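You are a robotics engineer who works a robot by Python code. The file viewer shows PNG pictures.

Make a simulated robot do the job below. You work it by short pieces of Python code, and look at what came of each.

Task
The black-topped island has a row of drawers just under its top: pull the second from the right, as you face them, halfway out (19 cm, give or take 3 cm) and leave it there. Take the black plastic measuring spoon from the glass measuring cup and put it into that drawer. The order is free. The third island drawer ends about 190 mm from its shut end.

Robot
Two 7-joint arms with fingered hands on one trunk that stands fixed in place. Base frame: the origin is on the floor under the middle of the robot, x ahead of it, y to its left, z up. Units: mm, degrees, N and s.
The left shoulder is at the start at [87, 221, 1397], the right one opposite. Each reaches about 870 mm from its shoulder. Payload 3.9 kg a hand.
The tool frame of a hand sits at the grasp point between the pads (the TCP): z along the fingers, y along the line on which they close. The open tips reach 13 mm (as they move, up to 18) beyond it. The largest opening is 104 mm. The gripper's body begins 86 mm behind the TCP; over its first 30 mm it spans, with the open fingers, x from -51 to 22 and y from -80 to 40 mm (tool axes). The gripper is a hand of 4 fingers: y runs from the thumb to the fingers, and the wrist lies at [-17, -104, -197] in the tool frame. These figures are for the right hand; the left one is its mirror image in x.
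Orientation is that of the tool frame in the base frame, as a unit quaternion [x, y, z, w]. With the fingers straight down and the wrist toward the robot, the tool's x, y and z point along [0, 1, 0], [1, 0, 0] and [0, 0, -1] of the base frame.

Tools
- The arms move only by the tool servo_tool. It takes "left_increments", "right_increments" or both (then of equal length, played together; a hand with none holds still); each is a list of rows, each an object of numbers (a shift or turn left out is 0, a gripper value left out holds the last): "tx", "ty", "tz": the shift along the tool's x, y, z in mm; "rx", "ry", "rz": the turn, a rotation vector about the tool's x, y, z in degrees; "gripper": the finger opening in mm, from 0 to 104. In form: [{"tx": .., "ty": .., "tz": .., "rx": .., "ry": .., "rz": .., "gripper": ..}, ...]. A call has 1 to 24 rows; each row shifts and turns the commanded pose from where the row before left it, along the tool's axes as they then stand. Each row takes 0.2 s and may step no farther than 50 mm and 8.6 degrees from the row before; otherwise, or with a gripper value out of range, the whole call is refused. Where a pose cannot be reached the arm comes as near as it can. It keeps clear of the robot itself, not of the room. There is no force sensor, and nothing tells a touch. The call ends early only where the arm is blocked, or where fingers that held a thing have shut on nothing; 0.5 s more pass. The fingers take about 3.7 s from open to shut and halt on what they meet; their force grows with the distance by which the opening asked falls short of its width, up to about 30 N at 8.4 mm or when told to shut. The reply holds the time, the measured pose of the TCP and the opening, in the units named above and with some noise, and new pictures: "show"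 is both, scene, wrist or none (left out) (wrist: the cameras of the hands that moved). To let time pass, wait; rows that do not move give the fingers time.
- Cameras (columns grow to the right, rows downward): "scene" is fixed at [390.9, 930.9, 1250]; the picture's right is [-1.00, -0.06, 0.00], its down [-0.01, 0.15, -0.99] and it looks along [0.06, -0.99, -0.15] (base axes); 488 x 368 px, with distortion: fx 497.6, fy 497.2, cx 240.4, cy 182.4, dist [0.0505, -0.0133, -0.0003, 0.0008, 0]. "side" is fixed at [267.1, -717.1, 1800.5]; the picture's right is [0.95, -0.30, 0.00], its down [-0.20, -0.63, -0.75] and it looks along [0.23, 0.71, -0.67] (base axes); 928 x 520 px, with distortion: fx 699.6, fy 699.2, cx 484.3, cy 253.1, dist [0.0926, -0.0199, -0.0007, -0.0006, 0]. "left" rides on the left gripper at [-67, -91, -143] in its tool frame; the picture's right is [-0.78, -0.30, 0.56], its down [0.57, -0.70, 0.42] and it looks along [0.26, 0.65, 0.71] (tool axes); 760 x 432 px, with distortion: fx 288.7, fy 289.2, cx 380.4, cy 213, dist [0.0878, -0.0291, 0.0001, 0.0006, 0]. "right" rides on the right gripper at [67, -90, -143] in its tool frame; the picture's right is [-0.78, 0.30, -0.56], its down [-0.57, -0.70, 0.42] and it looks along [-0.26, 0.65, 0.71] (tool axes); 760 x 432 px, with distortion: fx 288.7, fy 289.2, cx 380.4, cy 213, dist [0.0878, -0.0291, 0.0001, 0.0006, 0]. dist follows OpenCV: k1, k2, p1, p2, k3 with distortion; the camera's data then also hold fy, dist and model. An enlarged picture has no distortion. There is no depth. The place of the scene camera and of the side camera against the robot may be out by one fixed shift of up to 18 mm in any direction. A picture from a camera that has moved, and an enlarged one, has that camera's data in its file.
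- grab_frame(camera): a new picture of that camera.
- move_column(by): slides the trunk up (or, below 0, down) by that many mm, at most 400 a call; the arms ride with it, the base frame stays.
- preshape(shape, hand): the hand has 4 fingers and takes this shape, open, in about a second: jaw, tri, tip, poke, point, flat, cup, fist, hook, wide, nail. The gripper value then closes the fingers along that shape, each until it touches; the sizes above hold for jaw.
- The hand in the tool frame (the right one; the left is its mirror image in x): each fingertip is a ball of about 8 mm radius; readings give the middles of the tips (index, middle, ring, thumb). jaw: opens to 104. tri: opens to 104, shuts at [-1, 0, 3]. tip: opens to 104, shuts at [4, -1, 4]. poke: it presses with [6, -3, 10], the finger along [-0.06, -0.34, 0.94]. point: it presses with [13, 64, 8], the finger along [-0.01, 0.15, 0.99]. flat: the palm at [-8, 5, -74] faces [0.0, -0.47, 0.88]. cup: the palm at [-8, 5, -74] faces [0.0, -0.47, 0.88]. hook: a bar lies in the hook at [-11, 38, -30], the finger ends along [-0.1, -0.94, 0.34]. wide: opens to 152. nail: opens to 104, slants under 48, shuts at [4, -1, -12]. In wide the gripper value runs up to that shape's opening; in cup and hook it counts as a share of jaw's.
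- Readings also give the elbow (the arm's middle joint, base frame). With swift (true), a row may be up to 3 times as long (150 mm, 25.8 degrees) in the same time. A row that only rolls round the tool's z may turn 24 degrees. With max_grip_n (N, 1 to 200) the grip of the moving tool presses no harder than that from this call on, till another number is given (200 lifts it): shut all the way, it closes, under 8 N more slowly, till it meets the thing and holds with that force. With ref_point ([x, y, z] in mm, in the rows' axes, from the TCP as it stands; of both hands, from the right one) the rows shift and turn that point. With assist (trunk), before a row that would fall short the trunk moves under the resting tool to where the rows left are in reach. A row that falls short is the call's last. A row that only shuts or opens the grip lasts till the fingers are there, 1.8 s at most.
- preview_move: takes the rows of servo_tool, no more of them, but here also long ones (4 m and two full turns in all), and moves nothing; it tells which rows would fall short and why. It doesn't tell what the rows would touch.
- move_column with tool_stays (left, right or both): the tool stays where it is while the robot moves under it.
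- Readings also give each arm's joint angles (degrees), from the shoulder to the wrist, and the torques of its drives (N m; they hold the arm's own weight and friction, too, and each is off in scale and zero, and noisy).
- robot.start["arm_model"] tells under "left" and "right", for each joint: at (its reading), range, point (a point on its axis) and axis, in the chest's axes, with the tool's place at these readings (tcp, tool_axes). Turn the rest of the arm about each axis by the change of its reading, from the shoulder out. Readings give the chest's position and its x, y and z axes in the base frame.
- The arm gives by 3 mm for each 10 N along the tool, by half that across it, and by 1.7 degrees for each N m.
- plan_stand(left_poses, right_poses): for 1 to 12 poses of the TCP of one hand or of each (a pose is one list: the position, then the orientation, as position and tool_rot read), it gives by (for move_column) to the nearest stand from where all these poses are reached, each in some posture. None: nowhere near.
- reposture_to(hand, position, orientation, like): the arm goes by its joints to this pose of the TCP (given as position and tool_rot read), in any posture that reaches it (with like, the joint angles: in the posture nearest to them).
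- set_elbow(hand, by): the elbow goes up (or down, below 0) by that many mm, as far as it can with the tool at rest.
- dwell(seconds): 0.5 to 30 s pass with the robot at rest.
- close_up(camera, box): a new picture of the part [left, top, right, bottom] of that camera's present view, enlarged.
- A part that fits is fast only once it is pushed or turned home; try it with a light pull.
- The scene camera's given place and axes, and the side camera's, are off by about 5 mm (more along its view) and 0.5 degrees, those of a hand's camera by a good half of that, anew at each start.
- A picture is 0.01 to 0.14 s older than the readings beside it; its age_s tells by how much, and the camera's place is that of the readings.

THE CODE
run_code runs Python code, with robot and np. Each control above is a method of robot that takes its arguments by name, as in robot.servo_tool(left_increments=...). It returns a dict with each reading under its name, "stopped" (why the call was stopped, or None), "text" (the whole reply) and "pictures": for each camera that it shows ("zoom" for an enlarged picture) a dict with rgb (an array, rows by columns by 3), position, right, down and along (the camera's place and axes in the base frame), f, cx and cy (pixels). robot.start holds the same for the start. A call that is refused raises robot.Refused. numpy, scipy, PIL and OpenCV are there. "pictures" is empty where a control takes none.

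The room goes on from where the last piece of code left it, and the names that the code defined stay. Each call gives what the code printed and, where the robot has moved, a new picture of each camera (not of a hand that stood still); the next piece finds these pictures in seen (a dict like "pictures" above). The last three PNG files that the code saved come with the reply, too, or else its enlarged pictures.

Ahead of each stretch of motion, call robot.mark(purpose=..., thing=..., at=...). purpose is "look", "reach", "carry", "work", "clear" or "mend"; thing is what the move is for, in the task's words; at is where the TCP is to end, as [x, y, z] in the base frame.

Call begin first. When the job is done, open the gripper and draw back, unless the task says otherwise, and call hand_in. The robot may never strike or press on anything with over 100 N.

Request:
begin()

```text
The code runs in /workdir/runs/start0.
t: 0.0
left_position: [597.9, 160.6, 1270.9]
left_tool_rot: [0.707, 0.707, 0.0, 0.0]
left_width: 103.3
left_shape: jaw
left_fingertips: [[-11.2, 59.2, 3.1], [11.1, 60.6, 3.9], [35.2, 59.1, -0.1], [0.5, -59.7, 1.1]]
left_joint angles: [54.2, 60.4, -40.4, 118.9, 52.4, -88.2, 59.8]
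left_joint torques: [13.28, 5.43, 6.86, -0.04, -1.51, 0.63, 0.04]
left_elbow: [280.8, 431.0, 1344.7]
right_position: [499.5, -274.2, 1266.7]
right_tool_rot: [0.707, 0.707, 0.0, -0.001]
right_width: 103.6
right_shape: jaw
right_fingertips: [[12.5, 59.5, 2.8], [-11.6, 60.1, 4.3], [-35.2, 58.0, -0.2], [0.8, -59.7, 1.3]]
right_joint angles: [15.5, 72.8, -2.2, 137.8, 59.2, -87.4, 49.8]
right_joint torques: [9.84, 9.15, 7.91, 0.47, -1.23, 0.59, 0.02]
right_elbow: [147.8, -494.2, 1314.9]
trunk travel left (down, up): [-841.0, 99.0]
chest position: [1.7, 1.0, 1388.5]
chest axes: [[1.0, -0.0002, -0.0002], [0.0002, 1.0, 0.0], [0.0002, 0.0, 1.0]]
at 0 s; pictures: scene, right, left, side
```

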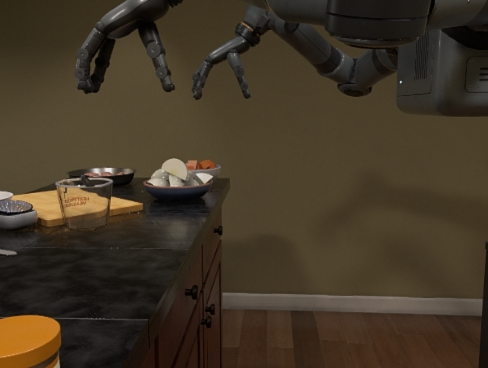

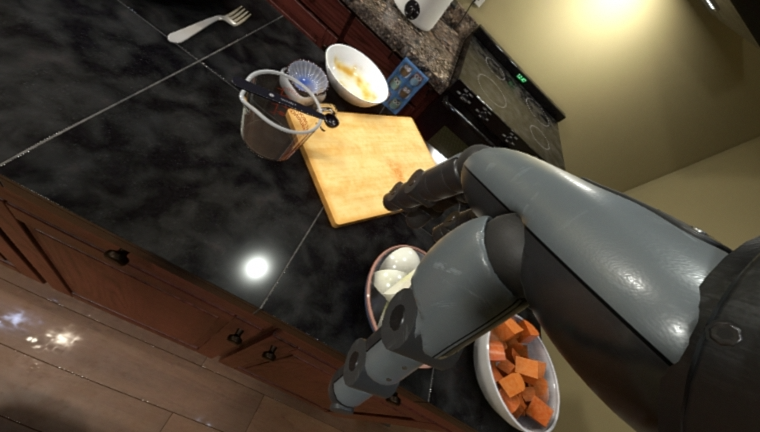

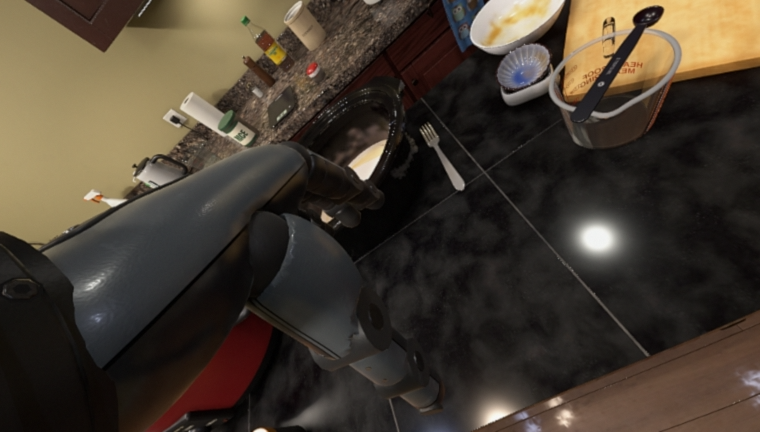

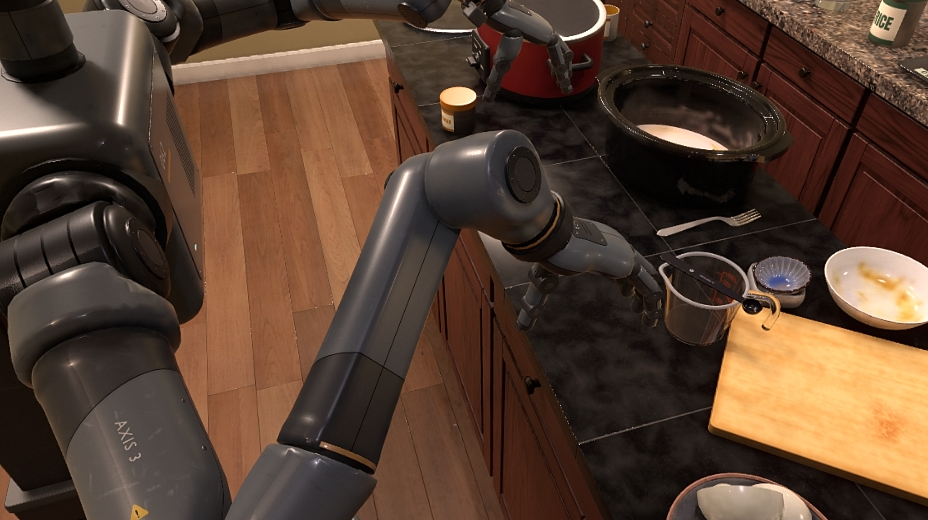

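```python
import json, os
print(robot.start.keys())
print(robot.start['arm_model'])
print(robot.start['text'])
for k,v in robot.start['pictures'].items():
    print(k,{a:(b if a!='rgb' else b.shape) for a,b in v.items()})
from PIL import Image
P0=robot.start['pictures']
for k in ['scene','right','side']:
    im=Image.fromarray(P0[k]['rgb']); im=im.resize((im.width*2,im.height*2),Image.LANCZOS); im.save(k+'2.png')
```

```text
dict_keys(['stopped', 'text', 't', 'left_position', 'left_tool_rot', 'left_width', 'left_shape', 'left_fingertips', 'left_joint angles', 'left_joint torques', 'left_elbow', 'right_position', 'right_tool_rot', 'right_width', 'right_shape', 'right_fingertips', 'right_joint angles', 'right_joint torques', 'right_elbow', 'trunk travel left (down, up)', 'chest position', 'chest axes', 'pictures', 'arm_model'])
{'left': {'at': [54.19, 60.42, -40.35, 118.9, 52.38, -88.2, 59.83], 'range': [[-66.0, 170.0], [-23.0, 147.0], [-147.0, 147.0], [2.0, 144.0], [-164.0, 164.0], [-115.0, 115.0], [-172.0, 172.0]], 'point': [[69.8, 153.6, 0.1], [86.4, 220.6, 8.2], [137.7, 288.3, -9.5], [281.3, 429.6, -44.9], [354.1, 347.7, -17.1], [493.8, 178.3, 79.1], [526.9, 178.2, 35.2]], 'axis': [[0.0001, -0.9553, -0.2955], [0.5849, -0.2396, 0.7749], [-0.5909, -0.7803, 0.2047], [0.0447, -0.2851, -0.9575], [-0.4196, 0.8644, -0.277], [-0.6909, -0.502, -0.5203], [-0.6017, 0.0002, 0.7987]], 'slides': [False, False, False, False, False, False, False], 'tcp': [598.2, 161.4, -117.5], 'tool_axes': [[0.0006, 1.0, 0.0003], [1.0, -0.0006, -0.0002], [-0.0002, 0.0003, -1.0]]}, 'right': {'at': [15.5, 72.84, -2.22, 137.75, 59.21, -87.39, 49.85], 'range': [[-66.0, 170.0], [-23.0, 147.0], [-147.0, 147.0], [2.0, 144.0], [-164.0, 164.0], [-115.0, 115.0], [-172.0, 172.0]], 'point': [[69.8, -153.5, 0.1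], [75.2, -222.8, 0.8], [88.3, -305.1, -23.1], [147.8, -494.6, -72.3], [231.3, -428.3, -34.7], [394.4, -291.0, 75.1], [427.5, -291.0, 31.1]], 'axis': [[-0.0001, -0.9553, 0.2956], [-0.9636, -0.079, -0.2555], [0.1508, -0.9494, -0.2754], [-0.1832, -0.3006, 0.936], [0.5415, 0.7638, 0.3513], [0.611, -0.6446, 0.4596], [0.6015, 0.0006, -0.7989]], 'slides': [False, False, False, False, False, False, False], 'tcp': [498.8, -274.1, -121.5], 'tool_axes': [[-0.0006, 1.0, 0.0003], [1.0, 0.0006, -0.0004], [-0.0004, 0.0003, -1.0]]}}
t: 0.0
left_position: [597.9, 160.6, 1270.9]
left_tool_rot: [0.707, 0.707, 0.0, 0.0]
left_width: 103.3
left_shape: jaw
left_fingertips: [[-11.2, 59.2, 3.1], [11.1, 60.6, 3.9], [35.2, 59.1, -0.1], [0.5, -59.7, 1.1]]
left_joint angles: [54.2, 60.4, -40.4, 118.9, 52.4, -88.2, 59.8]
left_joint torques: [13.28, 5.43, 6.86, -0.04, -1.51, 0.63, 0.04]
left_elbow: [280.8, 431.0, 1344.7]
right_position: [499.5, -274.2, 1266.7]
right_tool_rot: [0.707, 0.707, 0.0, -0.001]
right_width: 103.6
right_shape: jaw
right_fingertips: [[12.5, 59.5, 2.8], [-11.6, 60.1, 4.3], [-35.2, 58.0, -0.2], [0.8, -59.7, 1.3]]
right_joint angles: [15.5, 72.8, -2.2, 137.8, 59.2, -87.4, 49.8]
right_joint torques: [9.84, 9.15, 7.91, 0.47, -1.23, 0.59, 0.02]
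right_elbow: [147.8, -494.2, 1314.9]
trunk travel left (down, up): [-841.0, 99.0]
chest position: [1.7, 1.0, 1388.5]
chest axes: [[1.0, -0.0002, -0.0002], [0.0002, 1.0, 0.0], [0.0002, 0.0, 1.0]]
scene {'position': array([ 390.9,  930.9, 1250. ]), 'right': array([-0.9983, -0.0591,  0.    ]), 'down': array([-0.0091,  0.1544, -0.988 ]), 'along': array([ 0.0584, -0.9862, -0.1546]), 'f': 497.6, 'cx': 240.4, 'cy': 182.4, 'fy': 497.2, 'dist': array([ 0.0505, -0.0133, -0.0003,  0.0008,  0.    ]), 'model': 'radial', 'age_s': 0.05, 'rgb': (368, 488, 3)}
right {'position': array([ 407.7, -209. , 1408. ]), 'right': array([ 0.2949, -0.7763,  0.5571]), 'down': array([-0.7015, -0.5719, -0.4254]), 'along': array([ 0.6488, -0.2653, -0.7133]), 'f': 288.7, 'cx': 380.4, 'cy': 213.0, 'fy': 289.2, 'dist': array([ 0.0878, -0.0291,  0.0001,  0.0006,  0.    ]), 'model': 'radial', 'age_s': 0.019, 'rgb': (432, 760, 3)}
left {'position': array([ 507.7,   94.9, 1415. ]), 'right': array([-0.2967, -0.7753, -0.5576]), 'down': array([-0.7006,  0.5734, -0.4245]), 'along': array([ 0.6488,  0.2647, -0.7134]), 'f': 288.7, 'cx': 380.4, 'cy': 213.0, 'fy': 289.2, 'dist': array([ 0.0878, -0.0291,  0.0001,  0.0006,  0.    ]), 'model': 'radial', 'age_s': 0.031, 'rgb': (432, 760, 3)}
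side {'position': array([ 267.1, -717.1, 1800.5]), 'right': array([ 0.9533, -0.3021,  0.    ]), 'down': array([-0.2012, -0.6349, -0.746 ]), 'along': array([ 0.2254,  0.7111, -0.666 ]), 'f': 699.6, 'cx': 484.3, 'cy': 253.1, 'fy': 699.2, 'dist': array([ 0.0926, -0.0199, -0.0007, -0.0006,  0.    ]), 'model': 'radial', 'age_s': 0.038, 'rgb': (520, 928, 3)}
at 0 s; pictures: scene2.png, right2.png, side2.png
```

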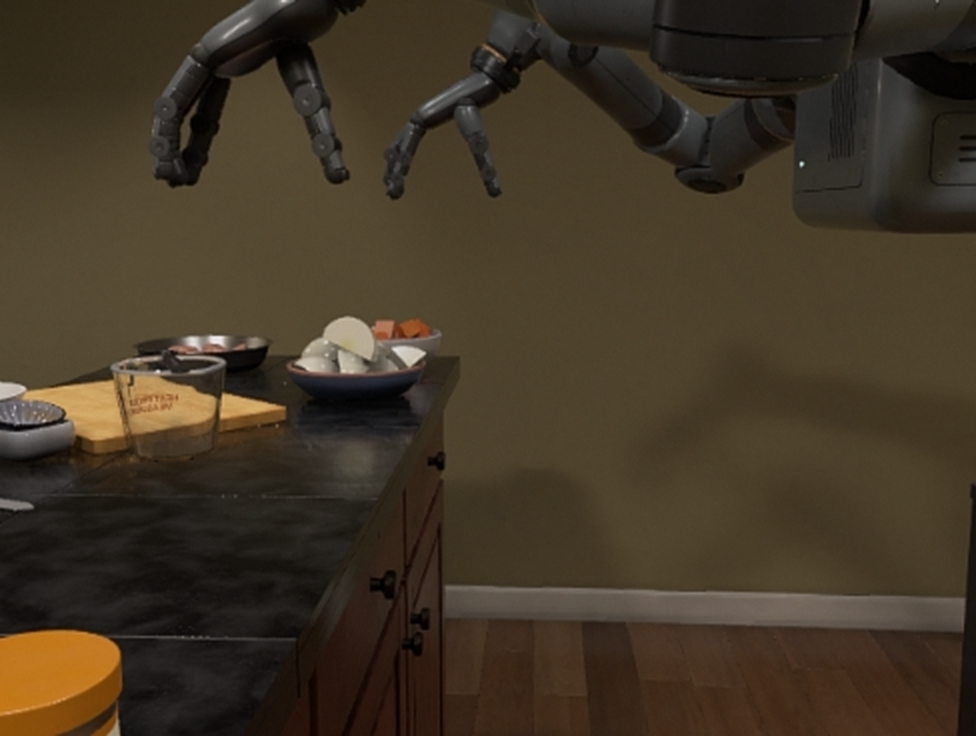

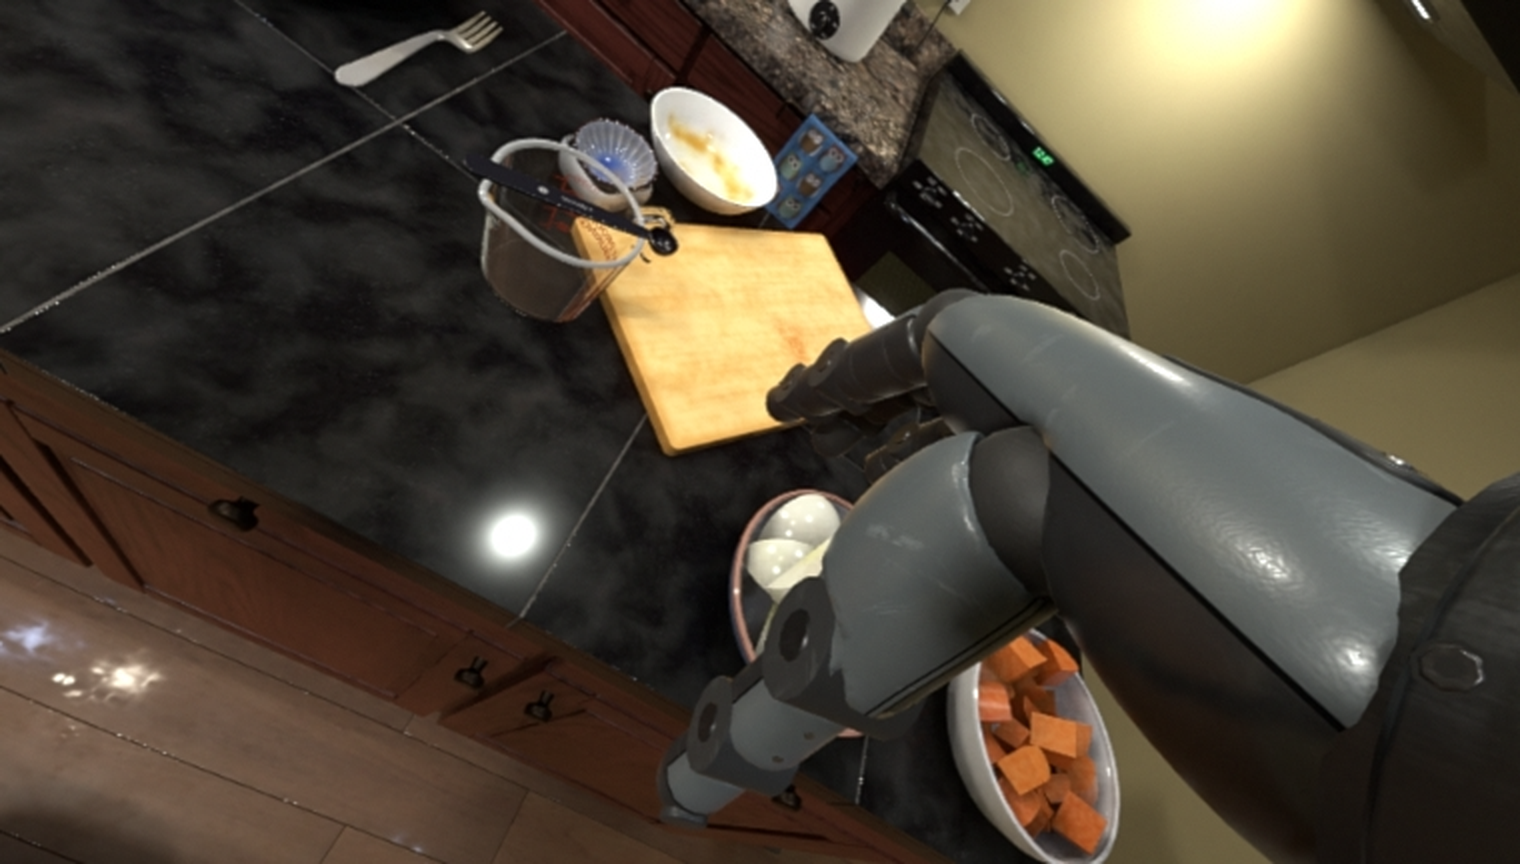

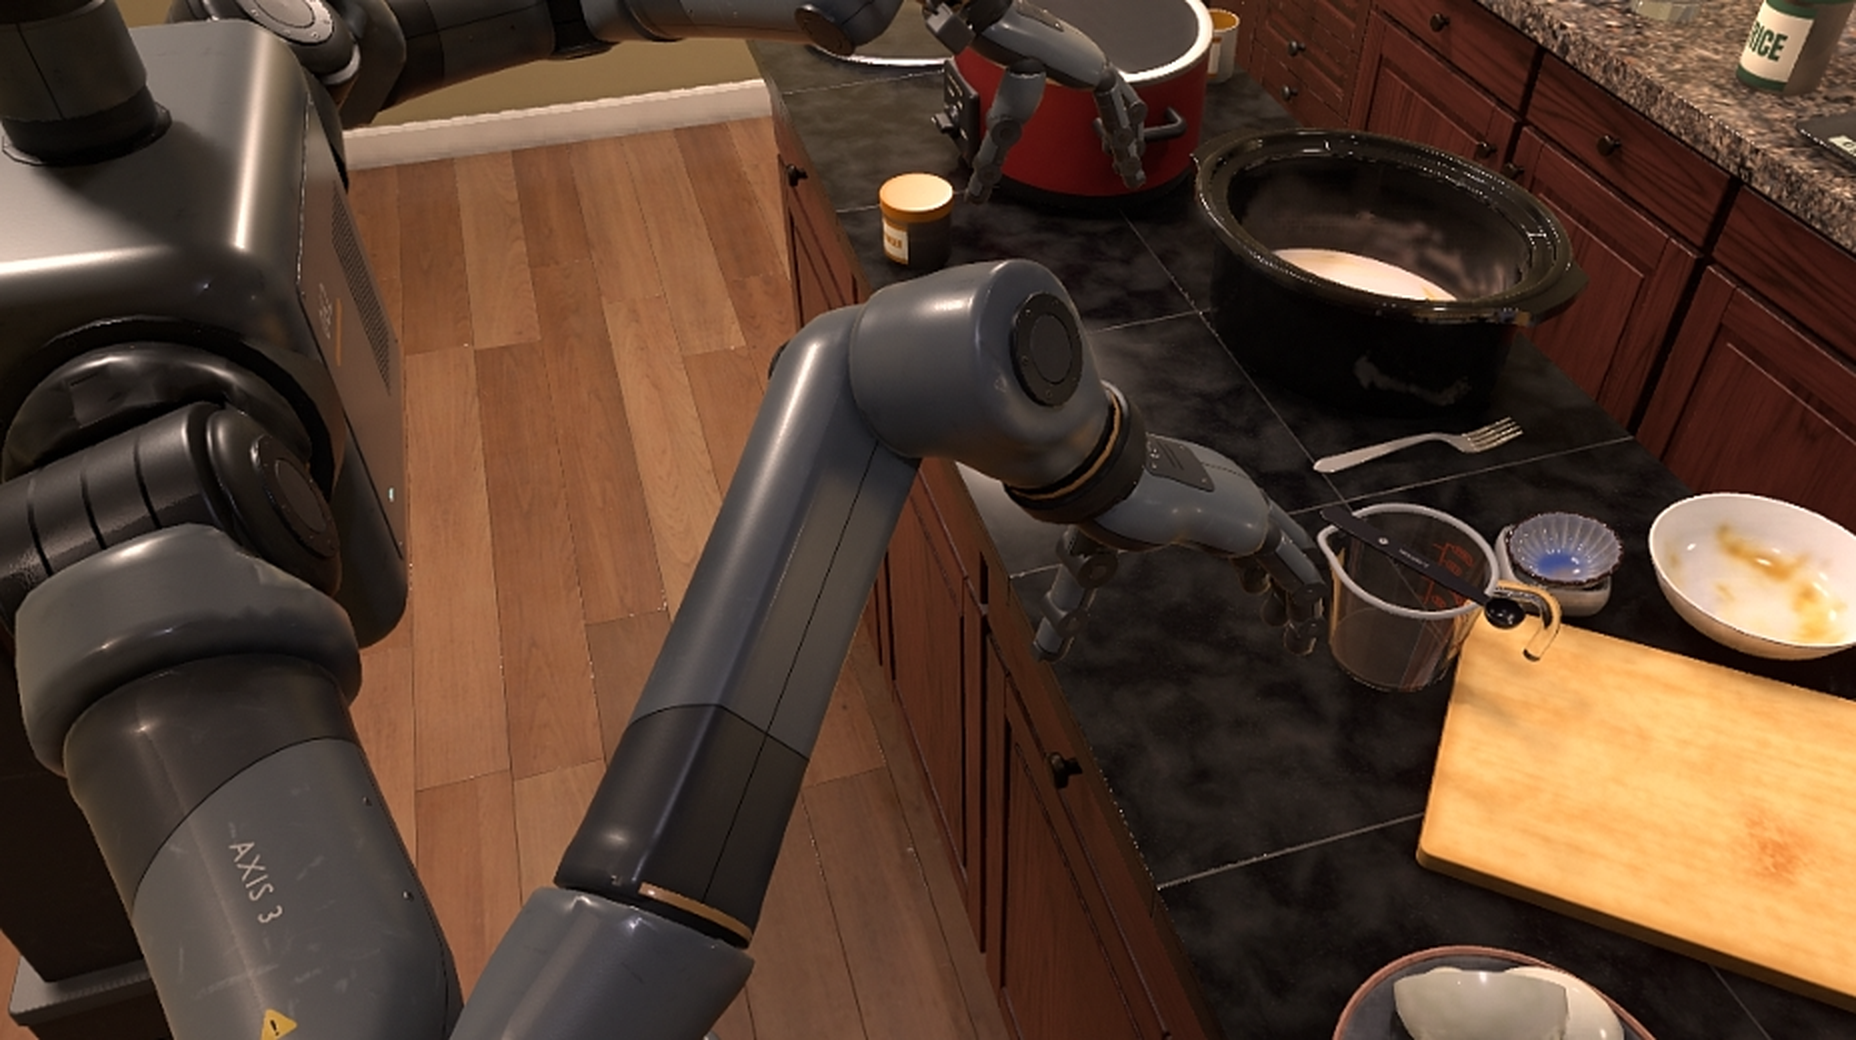

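```python
import cv2
from scipy.spatial.transform import Rotation as Rot
def ray(c,u,v):
    K=np.array([[c['f'],0,c['cx']],[0,c.get('fy',c['f']),c['cy']],[0,0,1.]])
    d=c.get('dist',None)
    d=np.zeros(5) if d is None else np.array(d,float)
    p=cv2.undistortPoints(np.array([[[u,v]]],float),K,d)[0,0]
    r=p[0]*np.array(c['right'])+p[1]*np.array(c['down'])+np.array(c['along'])
    return np.array(c['position'],float),r/np.linalg.norm(r)
def proj(c,P):
    P=np.atleast_2d(np.array(P,float))-np.array(c['position'])
    R=np.array([c['right'],c['down'],c['along']])
    Q=P@R.T
    K=np.array([[c['f'],0,c['cx']],[0,c.get('fy',c['f']),c['cy']],[0,0,1.]])
    d=c.get('dist',None)
    d=np.zeros(5) if d is None else np.array(d,float)
    return cv2.projectPoints(Q,np.zeros(3),np.zeros(3),K,d)[0][:,0]
def tri(*obs):
    A=np.zeros((3,3));b=np.zeros(3);rs=[]
    for c,u,v in obs:
        o,r=ray(c,u,v);M=np.eye(3)-np.outer(r,r);A+=M;b+=M@o;rs.append((o,r))
    X=np.linalg.solve(A,b)
    return X.round(1),[round(float(np.linalg.norm(np.cross(X-o,r))),1) for o,r in rs]
def onplane(c,u,v,ax,val):
    o,r=ray(c,u,v);return (o+r*(val-o[ax])/r[ax]).round(1)
def zoom(cam,box,name=None):
    r=robot.close_up(camera=cam,box=box);z=r['pictures']['zoom']
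    if name: Image.fromarray(z['rgb']).save(name+'.png')
    return z
S=P0
print('knob A',tri((S['scene'],193,292),(S['right'],116,257),(S['side'],529,385)))
print('knob far',tri((S['scene'],219,230),(S['right'],394,400)))
print('door1',tri((S['scene'],207,322),(S['right'],235,339)))
print('door2',tri((S['scene'],211,309),(S['right'],269,355)))
z1=zoom('scene',[130,170,290,368],'z1')
z2=zoom('side',[640,230,800,360],'z2')
z3=zoom('side',[370,30,530,230],'z3')
print({a:(b if a!='rgb' else b.shape) for a,b in z1.items()})
```

```text
knob A (array([545.7, -59.9, 862.8]), [3.9, 13.7, 11.1])
knob far (array([ 542.2, -589.4,  857.9]), [6.4, 6.4])
door1 (array([ 543.1, -287.4,  689.8]), [7.0, 7.0])
door2 (array([ 543. , -366. ,  691.9]), [6.0, 6.0])
{'position': array([ 390.9,  930.9, 1250. ]), 'right': array([-0.9983, -0.0591,  0.    ]), 'down': array([-0.0091,  0.1544, -0.988 ]), 'along': array([ 0.0584, -0.9862, -0.1546]), 'f': 940.8, 'cx': 301.2, 'cy': 23.4, 'age_s': 0.05, 'rgb': (372, 488, 3)}
at 0 s; pictures: z1.png, z2.png, z3.png
```

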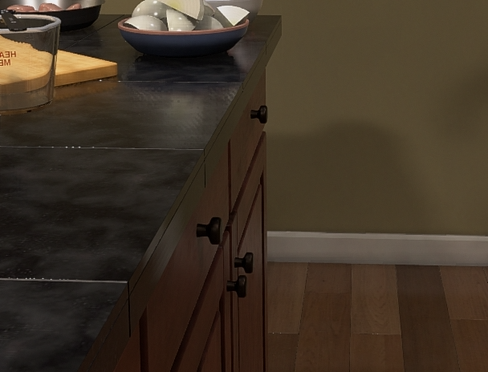

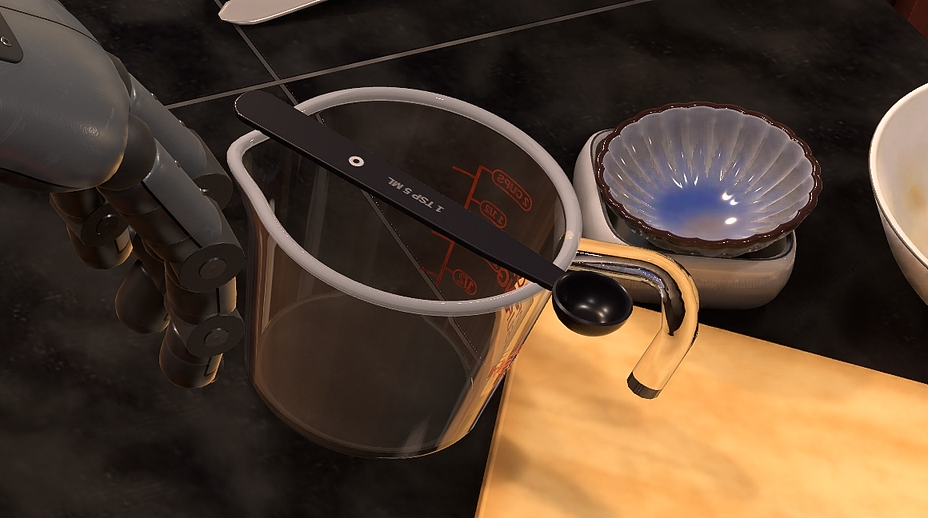

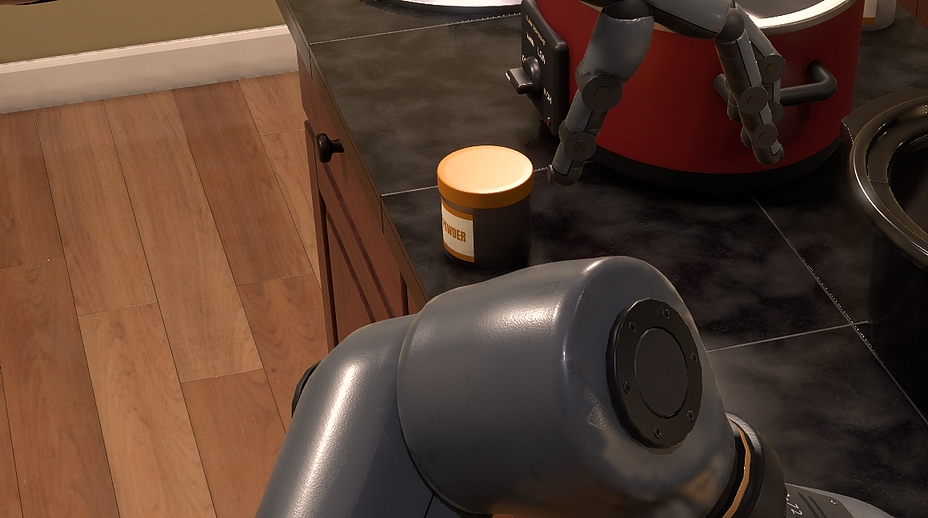

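```python
for z in (920,935,950):
    print(onplane(S['scene'],230,179,2,z), onplane(S['side'],375,22,2,z), onplane(S['side'],580,443,2,z))
print(onplane(S['side'],396,87,2,860))
zr=zoom('right',[215,50,355,170],'z1')
zl=zoom('left',[520,0,720,160],'z2')
zk=zoom('right',[50,220,180,294],'z3')
```

```text
[  568. -1270.   920.] [ 567.2 1293.8  920. ] [ 572.4 -210.5  920. ]
[  559.9 -1169.9   935. ] [ 562.1 1259.5  935. ] [ 567.2 -219.1  935. ]
[  551.9 -1069.9   950. ] [ 557.  1225.3  950. ] [ 562.  -227.7  950. ]
[ 561.5 1007.7  860. ]
at 0 s; pictures: z1.png, z2.png, z3.png
```

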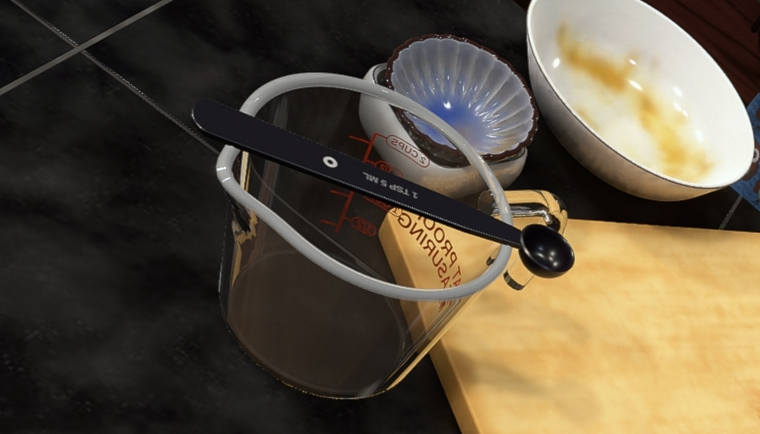

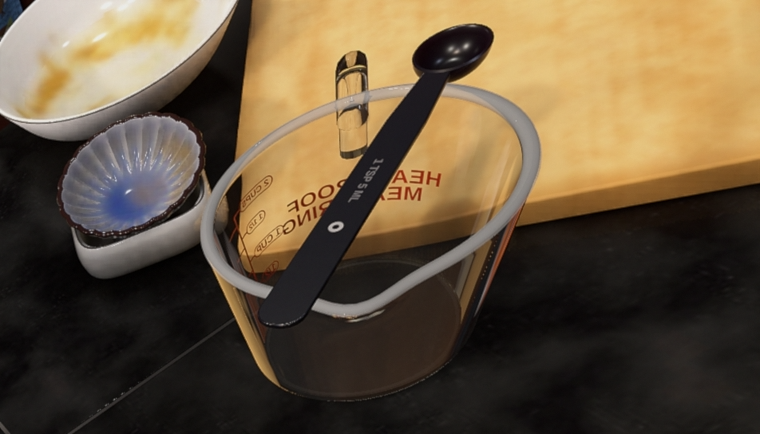

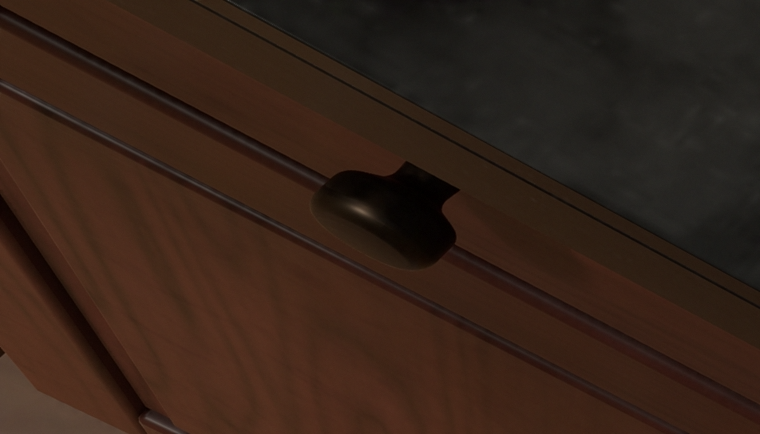

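```python
print('ring',tri((zr,330,162),(zl,335.5,227)), tri((zr,330,162),(zl,335.5,227),(z2,356,161)))
print('bowl',tri((zr,547,250),(zl,454,50)), tri((zr,547,250),(zl,454,50),(z2,593,299)))
print('end',tri((zr,194,110),(zl,275,325)), tri((zr,194,110),(zl,275,325),(z2,238,98)))
print('tileX',tri((S['right'],200,61),(S['left'],484,172)), tri((S['right'],200,61),(S['left'],484,172),(z2,278,81)))
print('tile edge',tri((S['right'],0,166),(S['left'],648,355)))
za=zoom('left',[560,290,760,432],'z1')
zb=zoom('right',[0,130,160,300],'z2')
zc=zoom('right',[190,290,460,432],'z3')
```

```text
ring (array([ 768.8,  -99.4, 1078.8]), [0.5, 0.5]) (array([ 771.4,  -97. , 1086.9]), [8.8, 6.5, 15.0])
bowl (array([ 810.8, -186.9, 1079.3]), [0.5, 0.5]) (array([ 814. , -184.2, 1086.7]), [8.6, 6.9, 15.2])
end (array([ 745.6,  -53.6, 1077.4]), [0.1, 0.1]) (array([ 747.9,  -51.6, 1085.9]), [8.4, 6.6, 14.6])
tileX (array([842.2,  47.9, 970.4]), [0.5, 0.5]) (array([840.9,  48.7, 983.3]), [9.7, 6.2, 15.3])
tile edge (array([531.5,  47. , 972.5]), [3.5, 3.5])
at 0 s; pictures: z1.png, z2.png, z3.png
```

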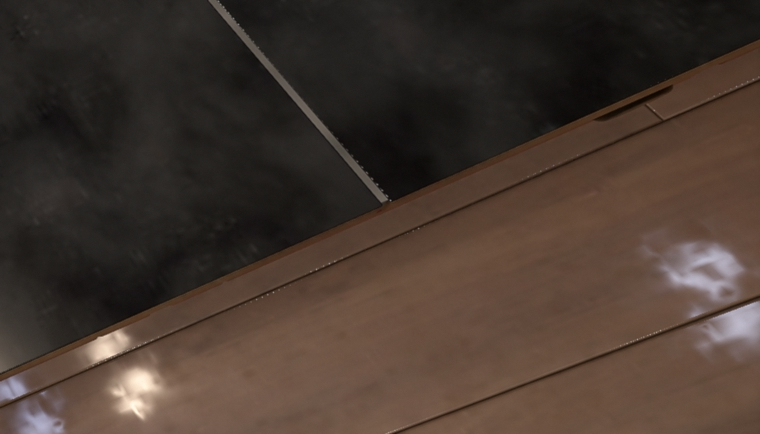

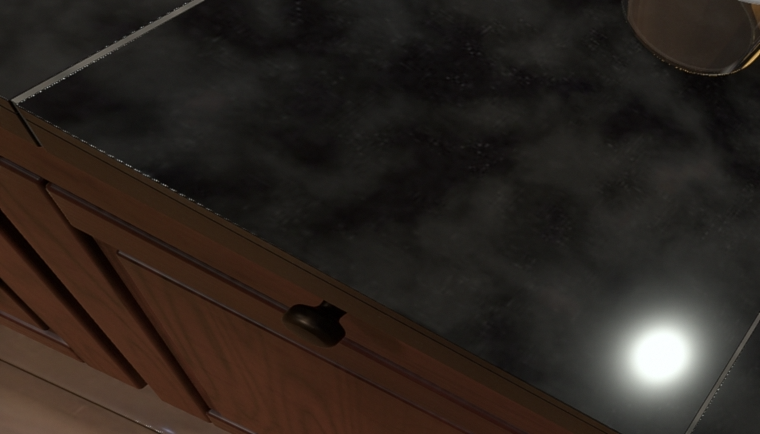

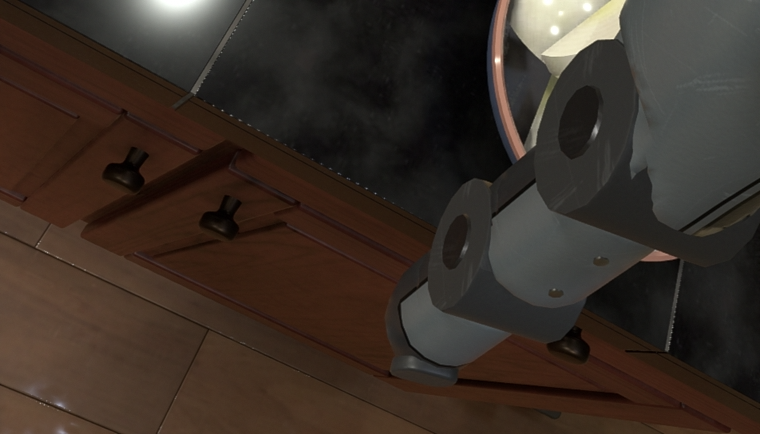

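```python
print('tile edge',tri((za,388,202),(zb,14,103)))
print(onplane(zc,191,95,2,970),onplane(zc,668,351,2,970), onplane(zb,14,103,2,970),onplane(za,388,202,2,970))
print('edge bottom', onplane(zb,40,146,0,535),onplane(zc,174,108,0,535),onplane(zc,626,351,0,535))
s1=zoom('side',[440,270,720,470],'z1')
c1=zoom('scene',[120,235,240,365],'z2')
c2=zoom('scene',[20,160,170,260],'z3')
```

```text
tile edge (array([528. ,  47.5, 970.9]), [1.1, 1.1])
[ 529.5 -263.2  970. ] [ 532.3 -578.7  970. ] [529.3  47.8 970. ] [527.   47.8 970. ]
edge bottom [535.   61.2 909. ] [ 535.  -265.9  915. ] [ 535.  -589.2  917.9]
at 0 s; pictures: z1.png, z2.png, z3.png
```

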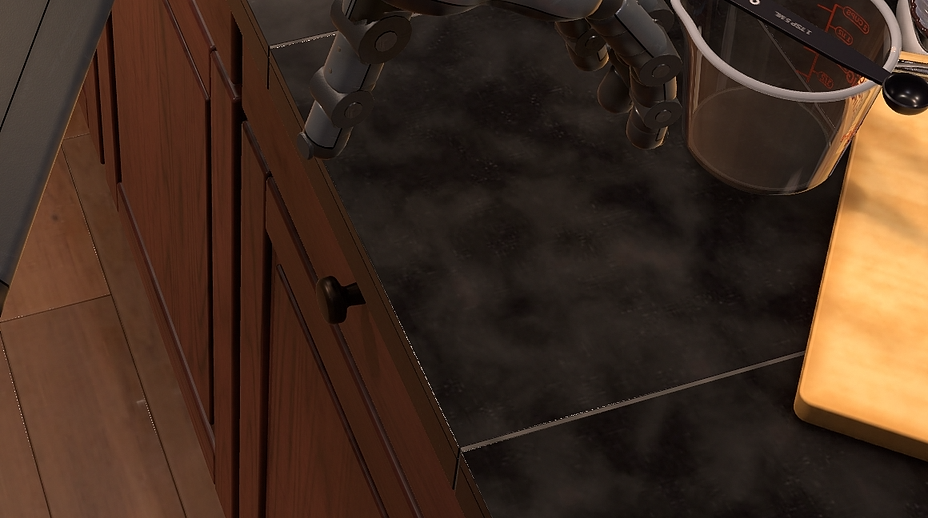

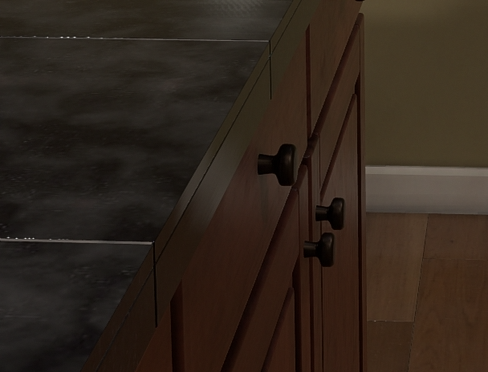

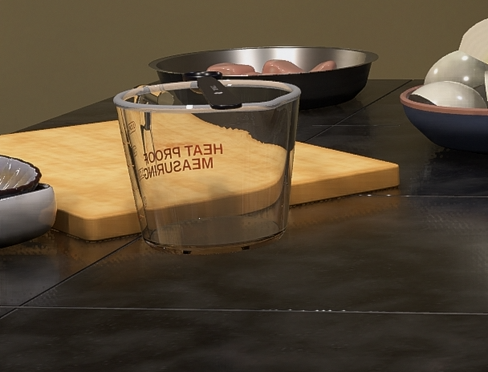

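```python
print(onplane(c1,271,40,2,970),onplane(c1,153,243,2,970))
c3=zoom('scene',[65,50,265,110],'z1')
c4=zoom('scene',[160,262,241,332],'z2')
s2=zoom('side',[470,330,625,440],'z3')
def gam(z,name,g=0.5,sc=1):
    a=(255*(z['rgb']/255.)**g).astype(np.uint8)
    im=Image.fromarray(a)
    if sc!=1: im=im.resize((im.width*sc,im.height*sc),Image.LANCZOS)
    im.save(name+'.png')
gam(c3,'z1',.6,2);gam(c4,'z2',.5,2);gam(s2,'z3',.5)
```

```text
[546.5  -7.  970. ] [548.6 318.  970. ]
at 0 s; pictures: z1.png, z2.png, z3.png
```

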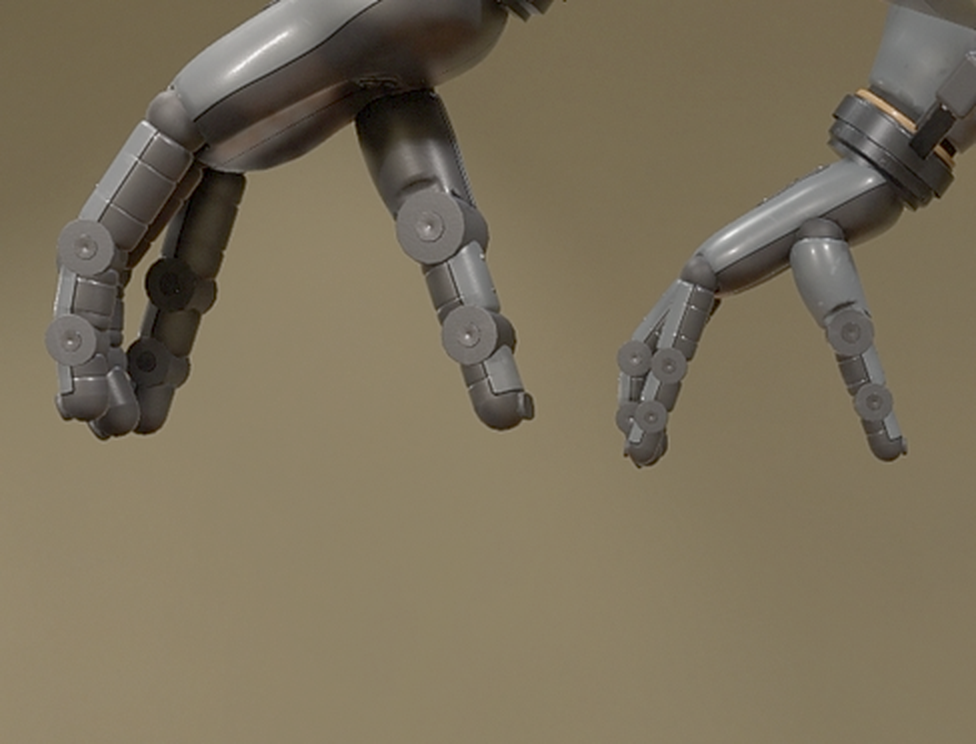

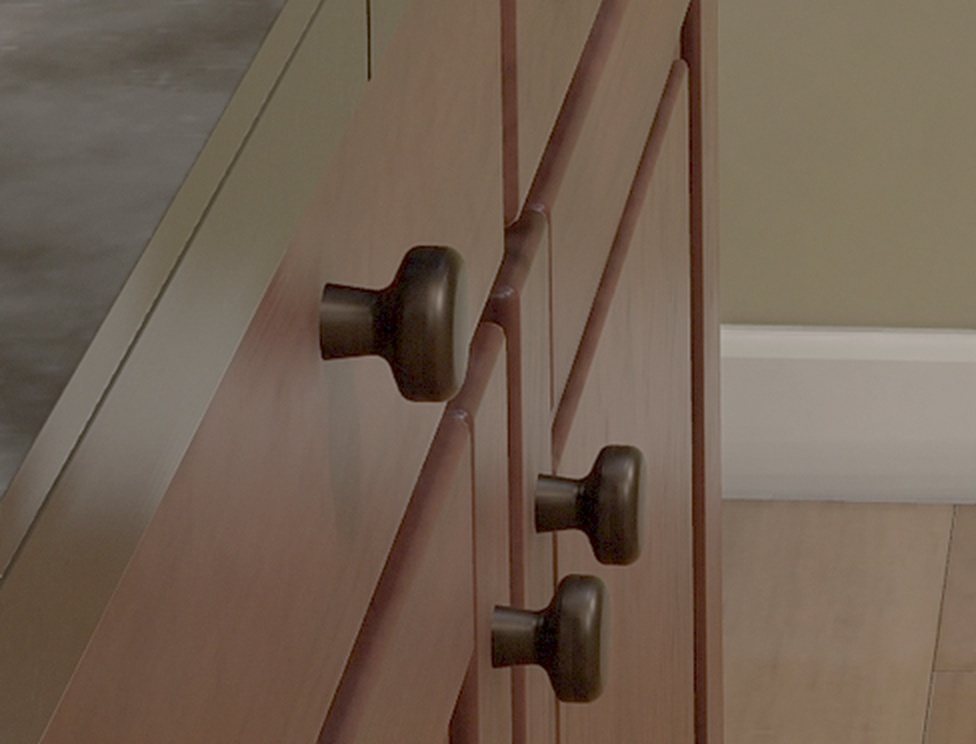

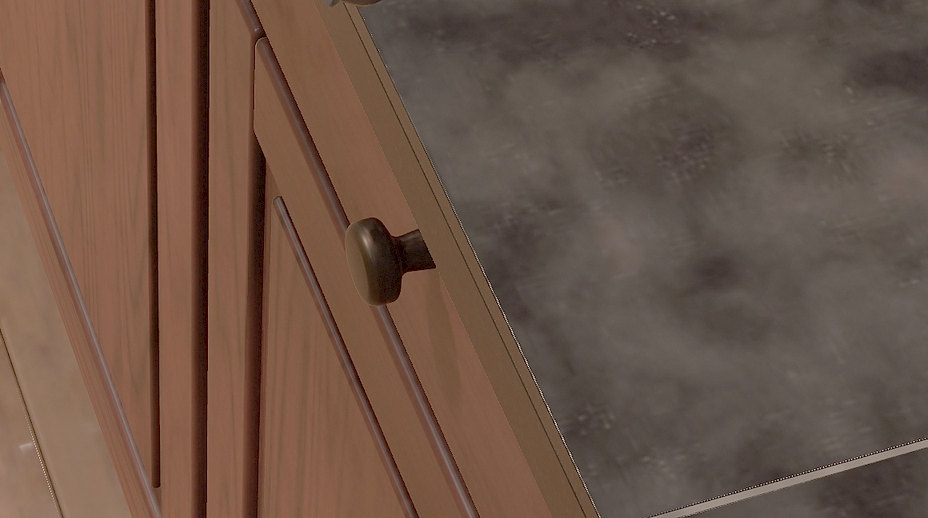

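```python
from scipy.optimize import least_squares
def adj(c,p):
    d=dict(c);R=Rot.from_rotvec(np.radians(p[3:6])).as_matrix()
    d['position']=np.array(c['position'])+p[:3]
    for k in('right','down','along'): d[k]=R@np.array(c[k])
    return d
pts={
'Lth':([538.2,161.1,1269.8],1.0,[('scene',c3,248.5,203)]),
'Rth':([439.8,-273.4,1265.4],1.0,[('scene',c3,443,222.5),('side',s1,324,141)]),
'Lring':([657,195.8,1271],1.0,[('scene',c3,42,199)]),
'E1':([528,47.5,970.5],50,[('scene',c1,271,40),('side',s1,271,47),('left',za,388,202),('right',zb,14,103)]),
'E0':([529,-263,970],50,[('side',s1,460,450),('right',zc,191,95)]),
'E2':([528,359,970],50,[('scene',c1,153,243)]),
'X':([842,48,970],50,[('scene',c2,17,307),('side',z2,278,81),('right',zr,79,48),('left',S['left'],484,172)]),
'ring':([769,-99,1079],50,[('right',zr,330,162),('left',zl,335.5,227),('side',z2,356,161)]),
'bowl':([811,-187,1079],50,[('right',zr,547,250),('left',zl,454,50),('side',z2,593,299)]),
'end':([745,-53,1077],50,[('right',zr,194,110),('left',zl,275,325),('side',z2,238,98),('scene',c2,228,106)]),
'knob':([530,-60,860],50,[('scene',c4,215,162),('side',s2,374,261),('right',zk,384,220)]),
'dk1':([530,-287,690],50,[('scene',c4,291.5,319),('right',zc,124,177)]),
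'dk2':([530,-366,690],50,[('scene',c4,310,252.5),('right',zc,219,225)]),
}
cams=['scene','side','left','right'];names=list(pts)
def unpack(x):
    sh=x[:3];C={}
    for i,c in enumerate(cams):
        p=x[3+6*i:9+6*i].copy()
        if i<2:p[:3]+=sh
        C[c]=p
    return C,{n:x[27+3*i:30+3*i] for i,n in enumerate(names)}
def res(x,verbose=False):
    C,X=unpack(x);r=list(x[:3]/12)
    for i in range(4):
        s=(5,.5) if i<2 else (2,.25)
        r+=list(x[3+6*i:6+6*i]/s[0])+list(x[6+6*i:9+6*i]/s[1])
    for n,(p0,s,ob) in pts.items():
        r+=list((X[n]-p0)/s)
        for cn,c,u,v in ob:
            o,d=ray(adj(c,C[cn]),u,v);e=np.cross(X[n]-o,d);r+=list(e/0.8)
            if verbose: print(n,cn,np.linalg.norm(e).round(1),end='; ')
    r+=[(X['E1'][2]-X[k][2])/.5 for k in('E0','E2','X')]
    r+=list((X['E0']+X['E2']-2*X['E1'])/1.5)
    return np.array(r)
x0=np.concatenate([np.zeros(27)]+[np.array(pts[n][0],float) for n in names])
sol=least_squares(res,x0,diff_step=None,x_scale=1.0,jac='3-point')
CC,XX=unpack(sol.x);res(sol.x,True);print()
np.set_printoptions(suppress=True,precision=2,linewidth=150)
print(CC)
for n in names:print(n,XX[n].round(1))
c4a=adj(c4,CC['scene']);ky=XX['knob'][1]
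for nm,(u,v) in dict(top=(434,246),bot=(424,402),front=(462,324),back=(392,323),base=(324,321),st_top=(375,290),st_bot=(372,355)).items():
    print(nm,onplane(c4a,u/2,v/2,1,ky))
c1a=adj(c1,CC['scene'])
print('edge bottom',onplane(c1a,271,99,1,XX['E1'][1]),onplane(c1a,157,327,1,XX['E2'][1]))
print('corner',onplane(adj(S['scene'],CC['scene']),230,179,2,XX['E1'][2]),onplane(adj(S['side'],CC['side']),375,22,2,XX['E1'][2]))
```

```text
Lth scene 0.2; Rth scene 0.2; Rth side 0.7; Lring scene 0.3; E1 scene 0.4; E1 side 1.0; E1 left 0.4; E1 right 0.4; E0 side 0.2; E0 right 0.3; E2 scene 0.1; X scene 0.3; X side 0.8; X right 0.1; X left 0.5; ring right 0.2; ring left 0.1; ring side 0.2; bowl right 0.5; bowl left 0.3; bowl side 0.6; end right 0.7; end left 0.2; end side 0.4; end scene 0.4; knob scene 0.7; knob side 0.4; knob right 0.3; dk1 scene 0.3; dk1 right 0.3; dk2 scene 0.1; dk2 right 0.1; 
{'scene': array([-10.92,  -5.9 ,  -7.69,  -0.04,  -0.29,   0.15]), 'side': array([-10.17,  -4.48,  -3.51,  -0.23,   0.38,   0.14]), 'left': array([ 2.01, -0.24, -1.13, -0.1 , -0.06,  0.2 ]), 'right': array([ 1.1 ,  2.21,  1.97,  0.35, -0.1 , -0.08])}
Lth [ 538.5  161.2 1269.6]
Rth [ 439.1 -273.8 1265. ]
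Lring [ 656.7  195.7 1271.3]
E1 [529.4  48.  981.9]
E0 [ 528.7 -257.2  981.9]
E2 [530.  353.1 981.9]
X [835.7  49.  981.9]
ring [ 768.   -96.3 1083.9]
bowl [ 811.2 -183.4 1083.2]
end [ 744.6  -50.9 1082.6]
knob [536.9 -59.7 856. ]
dk1 [ 537.6 -281.2  690.7]
dk2 [ 537.8 -361.2  690.3]
top [536.4 -59.7 872.1]
bot [539.  -59.7 840.1]
front [531.2 -59.7 856.3]
back [545.  -59.7 856.2]
base [558.4 -59.7 856.4]
st_top [548.2 -59.7 862.9]
st_bot [549.1 -59.7 849.6]
edge bottom [529.9  48.  942.6] [529.5 353.1 943.8]
corner [ 526.5 -823.8  981.9] [ 521.9 1116.8  981.9]
at 0 s; pictures: none, as the robot has not moved
```

```python
from scipy.spatial.transform import Slerp
ST=dict(robot.start)
def upd(r):
    for k,v in r.items():
        if k not in('pictures',): ST[k]=v
    return r
def pose(h): return np.array(ST[h+'_position'],float),Rot.from_quat(ST[h+'_tool_rot'])
def rows_from(p,R,path):
    rows=[]
    for w in path:
        q,Q=w[0],w[1]
        t=R.inv().apply(np.array(q)-p);rv=(R.inv()*Q).as_rotvec(degrees=True)
        d=dict(tx=t[0],ty=t[1],tz=t[2],rx=rv[0],ry=rv[1],rz=rv[2]);d={k:round(float(v),3) for k,v in d.items()}
        if len(w)>2 and w[2] is not None:d['gripper']=float(w[2])
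        rows.append(d);p,R=np.array(q,float),Q
    return rows
def Ryz(y,z):
    z=np.array(z,float);z/=np.linalg.norm(z);y=np.array(y,float);y=y-z*(y@z);y/=np.linalg.norm(y)
    return Rot.from_matrix(np.array([np.cross(y,z),y,z]).T)
AM=robot.start['arm_model']
def fk(h,q,chest=None):
    m=AM[h];chest=np.array(ST['chest position'] if chest is None else chest)
    R=np.eye(3);t=np.zeros(3);P=[]
    for i in range(7):
        p=np.array(m['point'][i]);a=np.array(m['axis'][i])
        P.append(R@p+t+chest)
        Ri=Rot.from_rotvec(a*np.radians(q[i]-m['at'][i])).as_matrix()
        t=t+R@(p-Ri@p);R=R@Ri
    return R@np.array(m['tcp'])+t+chest,Rot.from_matrix(R@np.array(m['tool_axes']).T),np.array(P)
def ik(h,p,Q,q0,chest=None):
    rg=np.array(AM[h]['range']);mid=rg.mean(1);hw=(rg[:,1]-rg[:,0])/2
    def f(q):
        a,B,_=fk(h,q,chest)
        return np.r_[a-p,(B.inv()*Q).as_rotvec(degrees=True)*4,(q-q0)*0.05,((q-mid)/hw)**3*0.5]
    s=least_squares(f,np.clip(q0,rg[:,0]+.1,rg[:,1]-.1),bounds=(rg[:,0],rg[:,1]))
    return s.x,np.linalg.norm(s.fun[:6])
def bez(P,t):
    P=[np.array(a,float) for a in P]
    while len(P)>1:P=[a*(1-t)+b*t for a,b in zip(P,P[1:])]
    return P[0]
p0,R0=pose('left')
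for roll in (0,45,70,90,110,135,160):
    a=np.radians(roll)  # thumb direction: 0 down, 90 left, 180 up
    Q=Ryz([0,-np.sin(a),np.cos(a)],[1,0,-0.12])
    sl=Slerp([0,1],Rot.concatenate([R0,Q]))
    path=[(bez([p0,[430,100,1150],[400,-60,870],[480,-60,860]],t),sl(t)) for t in np.linspace(0,1,19)[1:]]
    path+=[(np.array([x,-60,856.]),Q) for x in (545,480,420,350,300)]
    q=np.array(ST['left_joint angles']);out=[]
    for i,(p,Rr) in enumerate(path):
        q,e=ik('left',p,Rr,q)
        if i in(18,21,22):out.append((q.round(0),round(e,1),fk('left',q)[2][3].round(0)))
    print(roll,round(np.degrees((R0.inv()*Q).magnitude())));[print('  ',o) for o in out]
    try: print('  ',robot.preview_move(left_increments=rows_from(p0,R0,path))['text'])
    except Exception as e: print(e)
```

```text
0 83
   (array([  30.,  -13., -147.,    6.,  -26.,  -89.,  162.]), np.float64(60.4), array([ 182.,  137., 1132.]))
   (array([  10.,  -16., -147.,    5.,  -38., -109.,  159.]), np.float64(28.0), array([  93.,  127., 1116.]))
   (array([   5.,  -17., -147.,    4.,  -41., -113.,  158.]), np.float64(25.9), array([  69.,  125., 1115.]))
   left hand would fall short: row 16, 17, 18, 19, 20, 21, 22, 23 (row 16: the arm would meet the robot's body; short by 11.0 mm and 3.0 degrees; the last pose is in reach with the trunk moved by -100.0 mm; with assist the robot looks for a place from which the rows are in reach)
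left fingertips at the last pose, as now bent (base frame): [[310.0, -71.0, 914.0], [311.0, -48.0, 915.0], [307.0, -24.0, 916.0], [294.0, -59.0, 796.0]]
45 93
   (array([  31.,  -10., -130.,    2.,  -65.,  -76.,  132.]), np.float64(19.8), array([ 193.,  145., 1135.]))
   (array([  25.,   -1., -132.,   33.,  -68., -100.,  109.]), np.float64(0.0), array([ 173.,  192., 1117.]))
   (array([  21.,   -1., -133.,   35.,  -71., -104.,  106.]), np.float64(0.0), array([ 155.,  195., 1111.]))
   left hand would fall short: row 19, 20 (row 19: the arm would meet the robot's body; short by 66.0 mm and 1.0 degrees; another posture of the arm reaches the last pose; with assist the robot looks for a place from which the rows are in reach)
left fingertips at the last pose, as now bent (base frame): [[307.0, -109.0, 889.0], [310.0, -94.0, 906.0], [308.0, -77.0, 923.0], [296.0, -16.0, 814.0]]
70 104
   (array([  38.,    2., -115.,   23.,  -82.,  -67.,  105.]), np.float64(0.1), array([ 242.,  191., 1151.]))
   (array([  27.,   13., -117.,   54.,  -84.,  -82.,   80.]), np.float64(0.0), array([ 198.,  254., 1127.]))
   (array([  23.,   13., -118.,   56.,  -86.,  -85.,   76.]), np.float64(0.0), array([ 177.,  256., 1118.]))
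   every row is in reach
left fingertips at the last pose, as now bent (base frame): [[305.0, -119.0, 864.0], [308.0, -112.0, 886.0], [307.0, -104.0, 909.0], [299.0, -3.0, 835.0]]
90 116
   (array([  46.,   10., -118.,   43.,  -72.,  -57.,   80.]), np.float64(0.0), array([ 279.,  226., 1177.]))
   (array([  33.,   17., -120.,   67.,  -74.,  -73.,   57.]), np.float64(0.0), array([ 225.,  271., 1143.]))
   (array([  28.,   16., -122.,   69.,  -76.,  -77.,   53.]), np.float64(0.0), array([ 204.,  273., 1132.]))
   every row is in reach
left fingertips at the last pose, as now bent (base frame): [[302.0, -118.0, 844.0], [306.0, -119.0, 866.0], [304.0, -119.0, 891.0], [301.0, 1.0, 856.0]]
110 129
   (array([  51.,   14., -121.,   54.,  -58.,  -48.,   54.]), np.float64(0.0), array([ 302.,  237., 1200.]))
   (array([  38.,   18., -124.,   76.,  -58.,  -69.,   33.]), np.float64(0.0), array([ 250.,  272., 1159.]))
   (array([  34.,   17., -126.,   78.,  -60.,  -74.,   30.]), np.float64(0.0), array([ 228.,  273., 1145.]))
   every row is in reach
left fingertips at the last pose, as now bent (base frame): [[299.0, -111.0, 825.0], [303.0, -119.0, 846.0], [302.0, -127.0, 869.0], [304.0, -3.0, 877.0]]
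135 147
   (array([  57.,   13., -125.,   63.,  -30.,  -45.,   17.]), np.float64(0.0), array([ 321.,  227., 1223.]))
   (array([  46.,   14., -129.,   85.,  -33.,  -72.,    6.]), np.float64(0.0), array([ 280.,  246., 1179.]))
   (array([  41.,   12., -131.,   86.,  -35.,  -77.,    4.]), np.float64(0.0), array([ 260.,  244., 1162.]))
   every row is in reach
left fingertips at the last pose, as now bent (base frame): [[298.0, -92.0, 806.0], [300.0, -109.0, 821.0], [298.0, -126.0, 839.0], [307.0, -16.0, 898.0]]
160 165
   (array([  63.,    7., -130.,   67.,   -0.,  -51.,  -17.]), np.float64(0.0), array([ 332.,  191., 1241.]))
   (array([  54.,    5., -134.,   88.,   -6.,  -79.,  -15.]), np.float64(0.0), array([ 300.,  196., 1200.]))
   (array([  49.,    3., -135.,   89.,   -8.,  -85.,  -15.]), np.float64(0.0), array([ 282.,  191., 1182.]))
   every row is in reach
left fingertips at the last pose, as now bent (base frame): [[296.0, -68.0, 797.0], [298.0, -90.0, 803.0], [295.0, -113.0, 812.0], [308.0, -38.0, 912.0]]
at 0 s; pictures: scene, side
```

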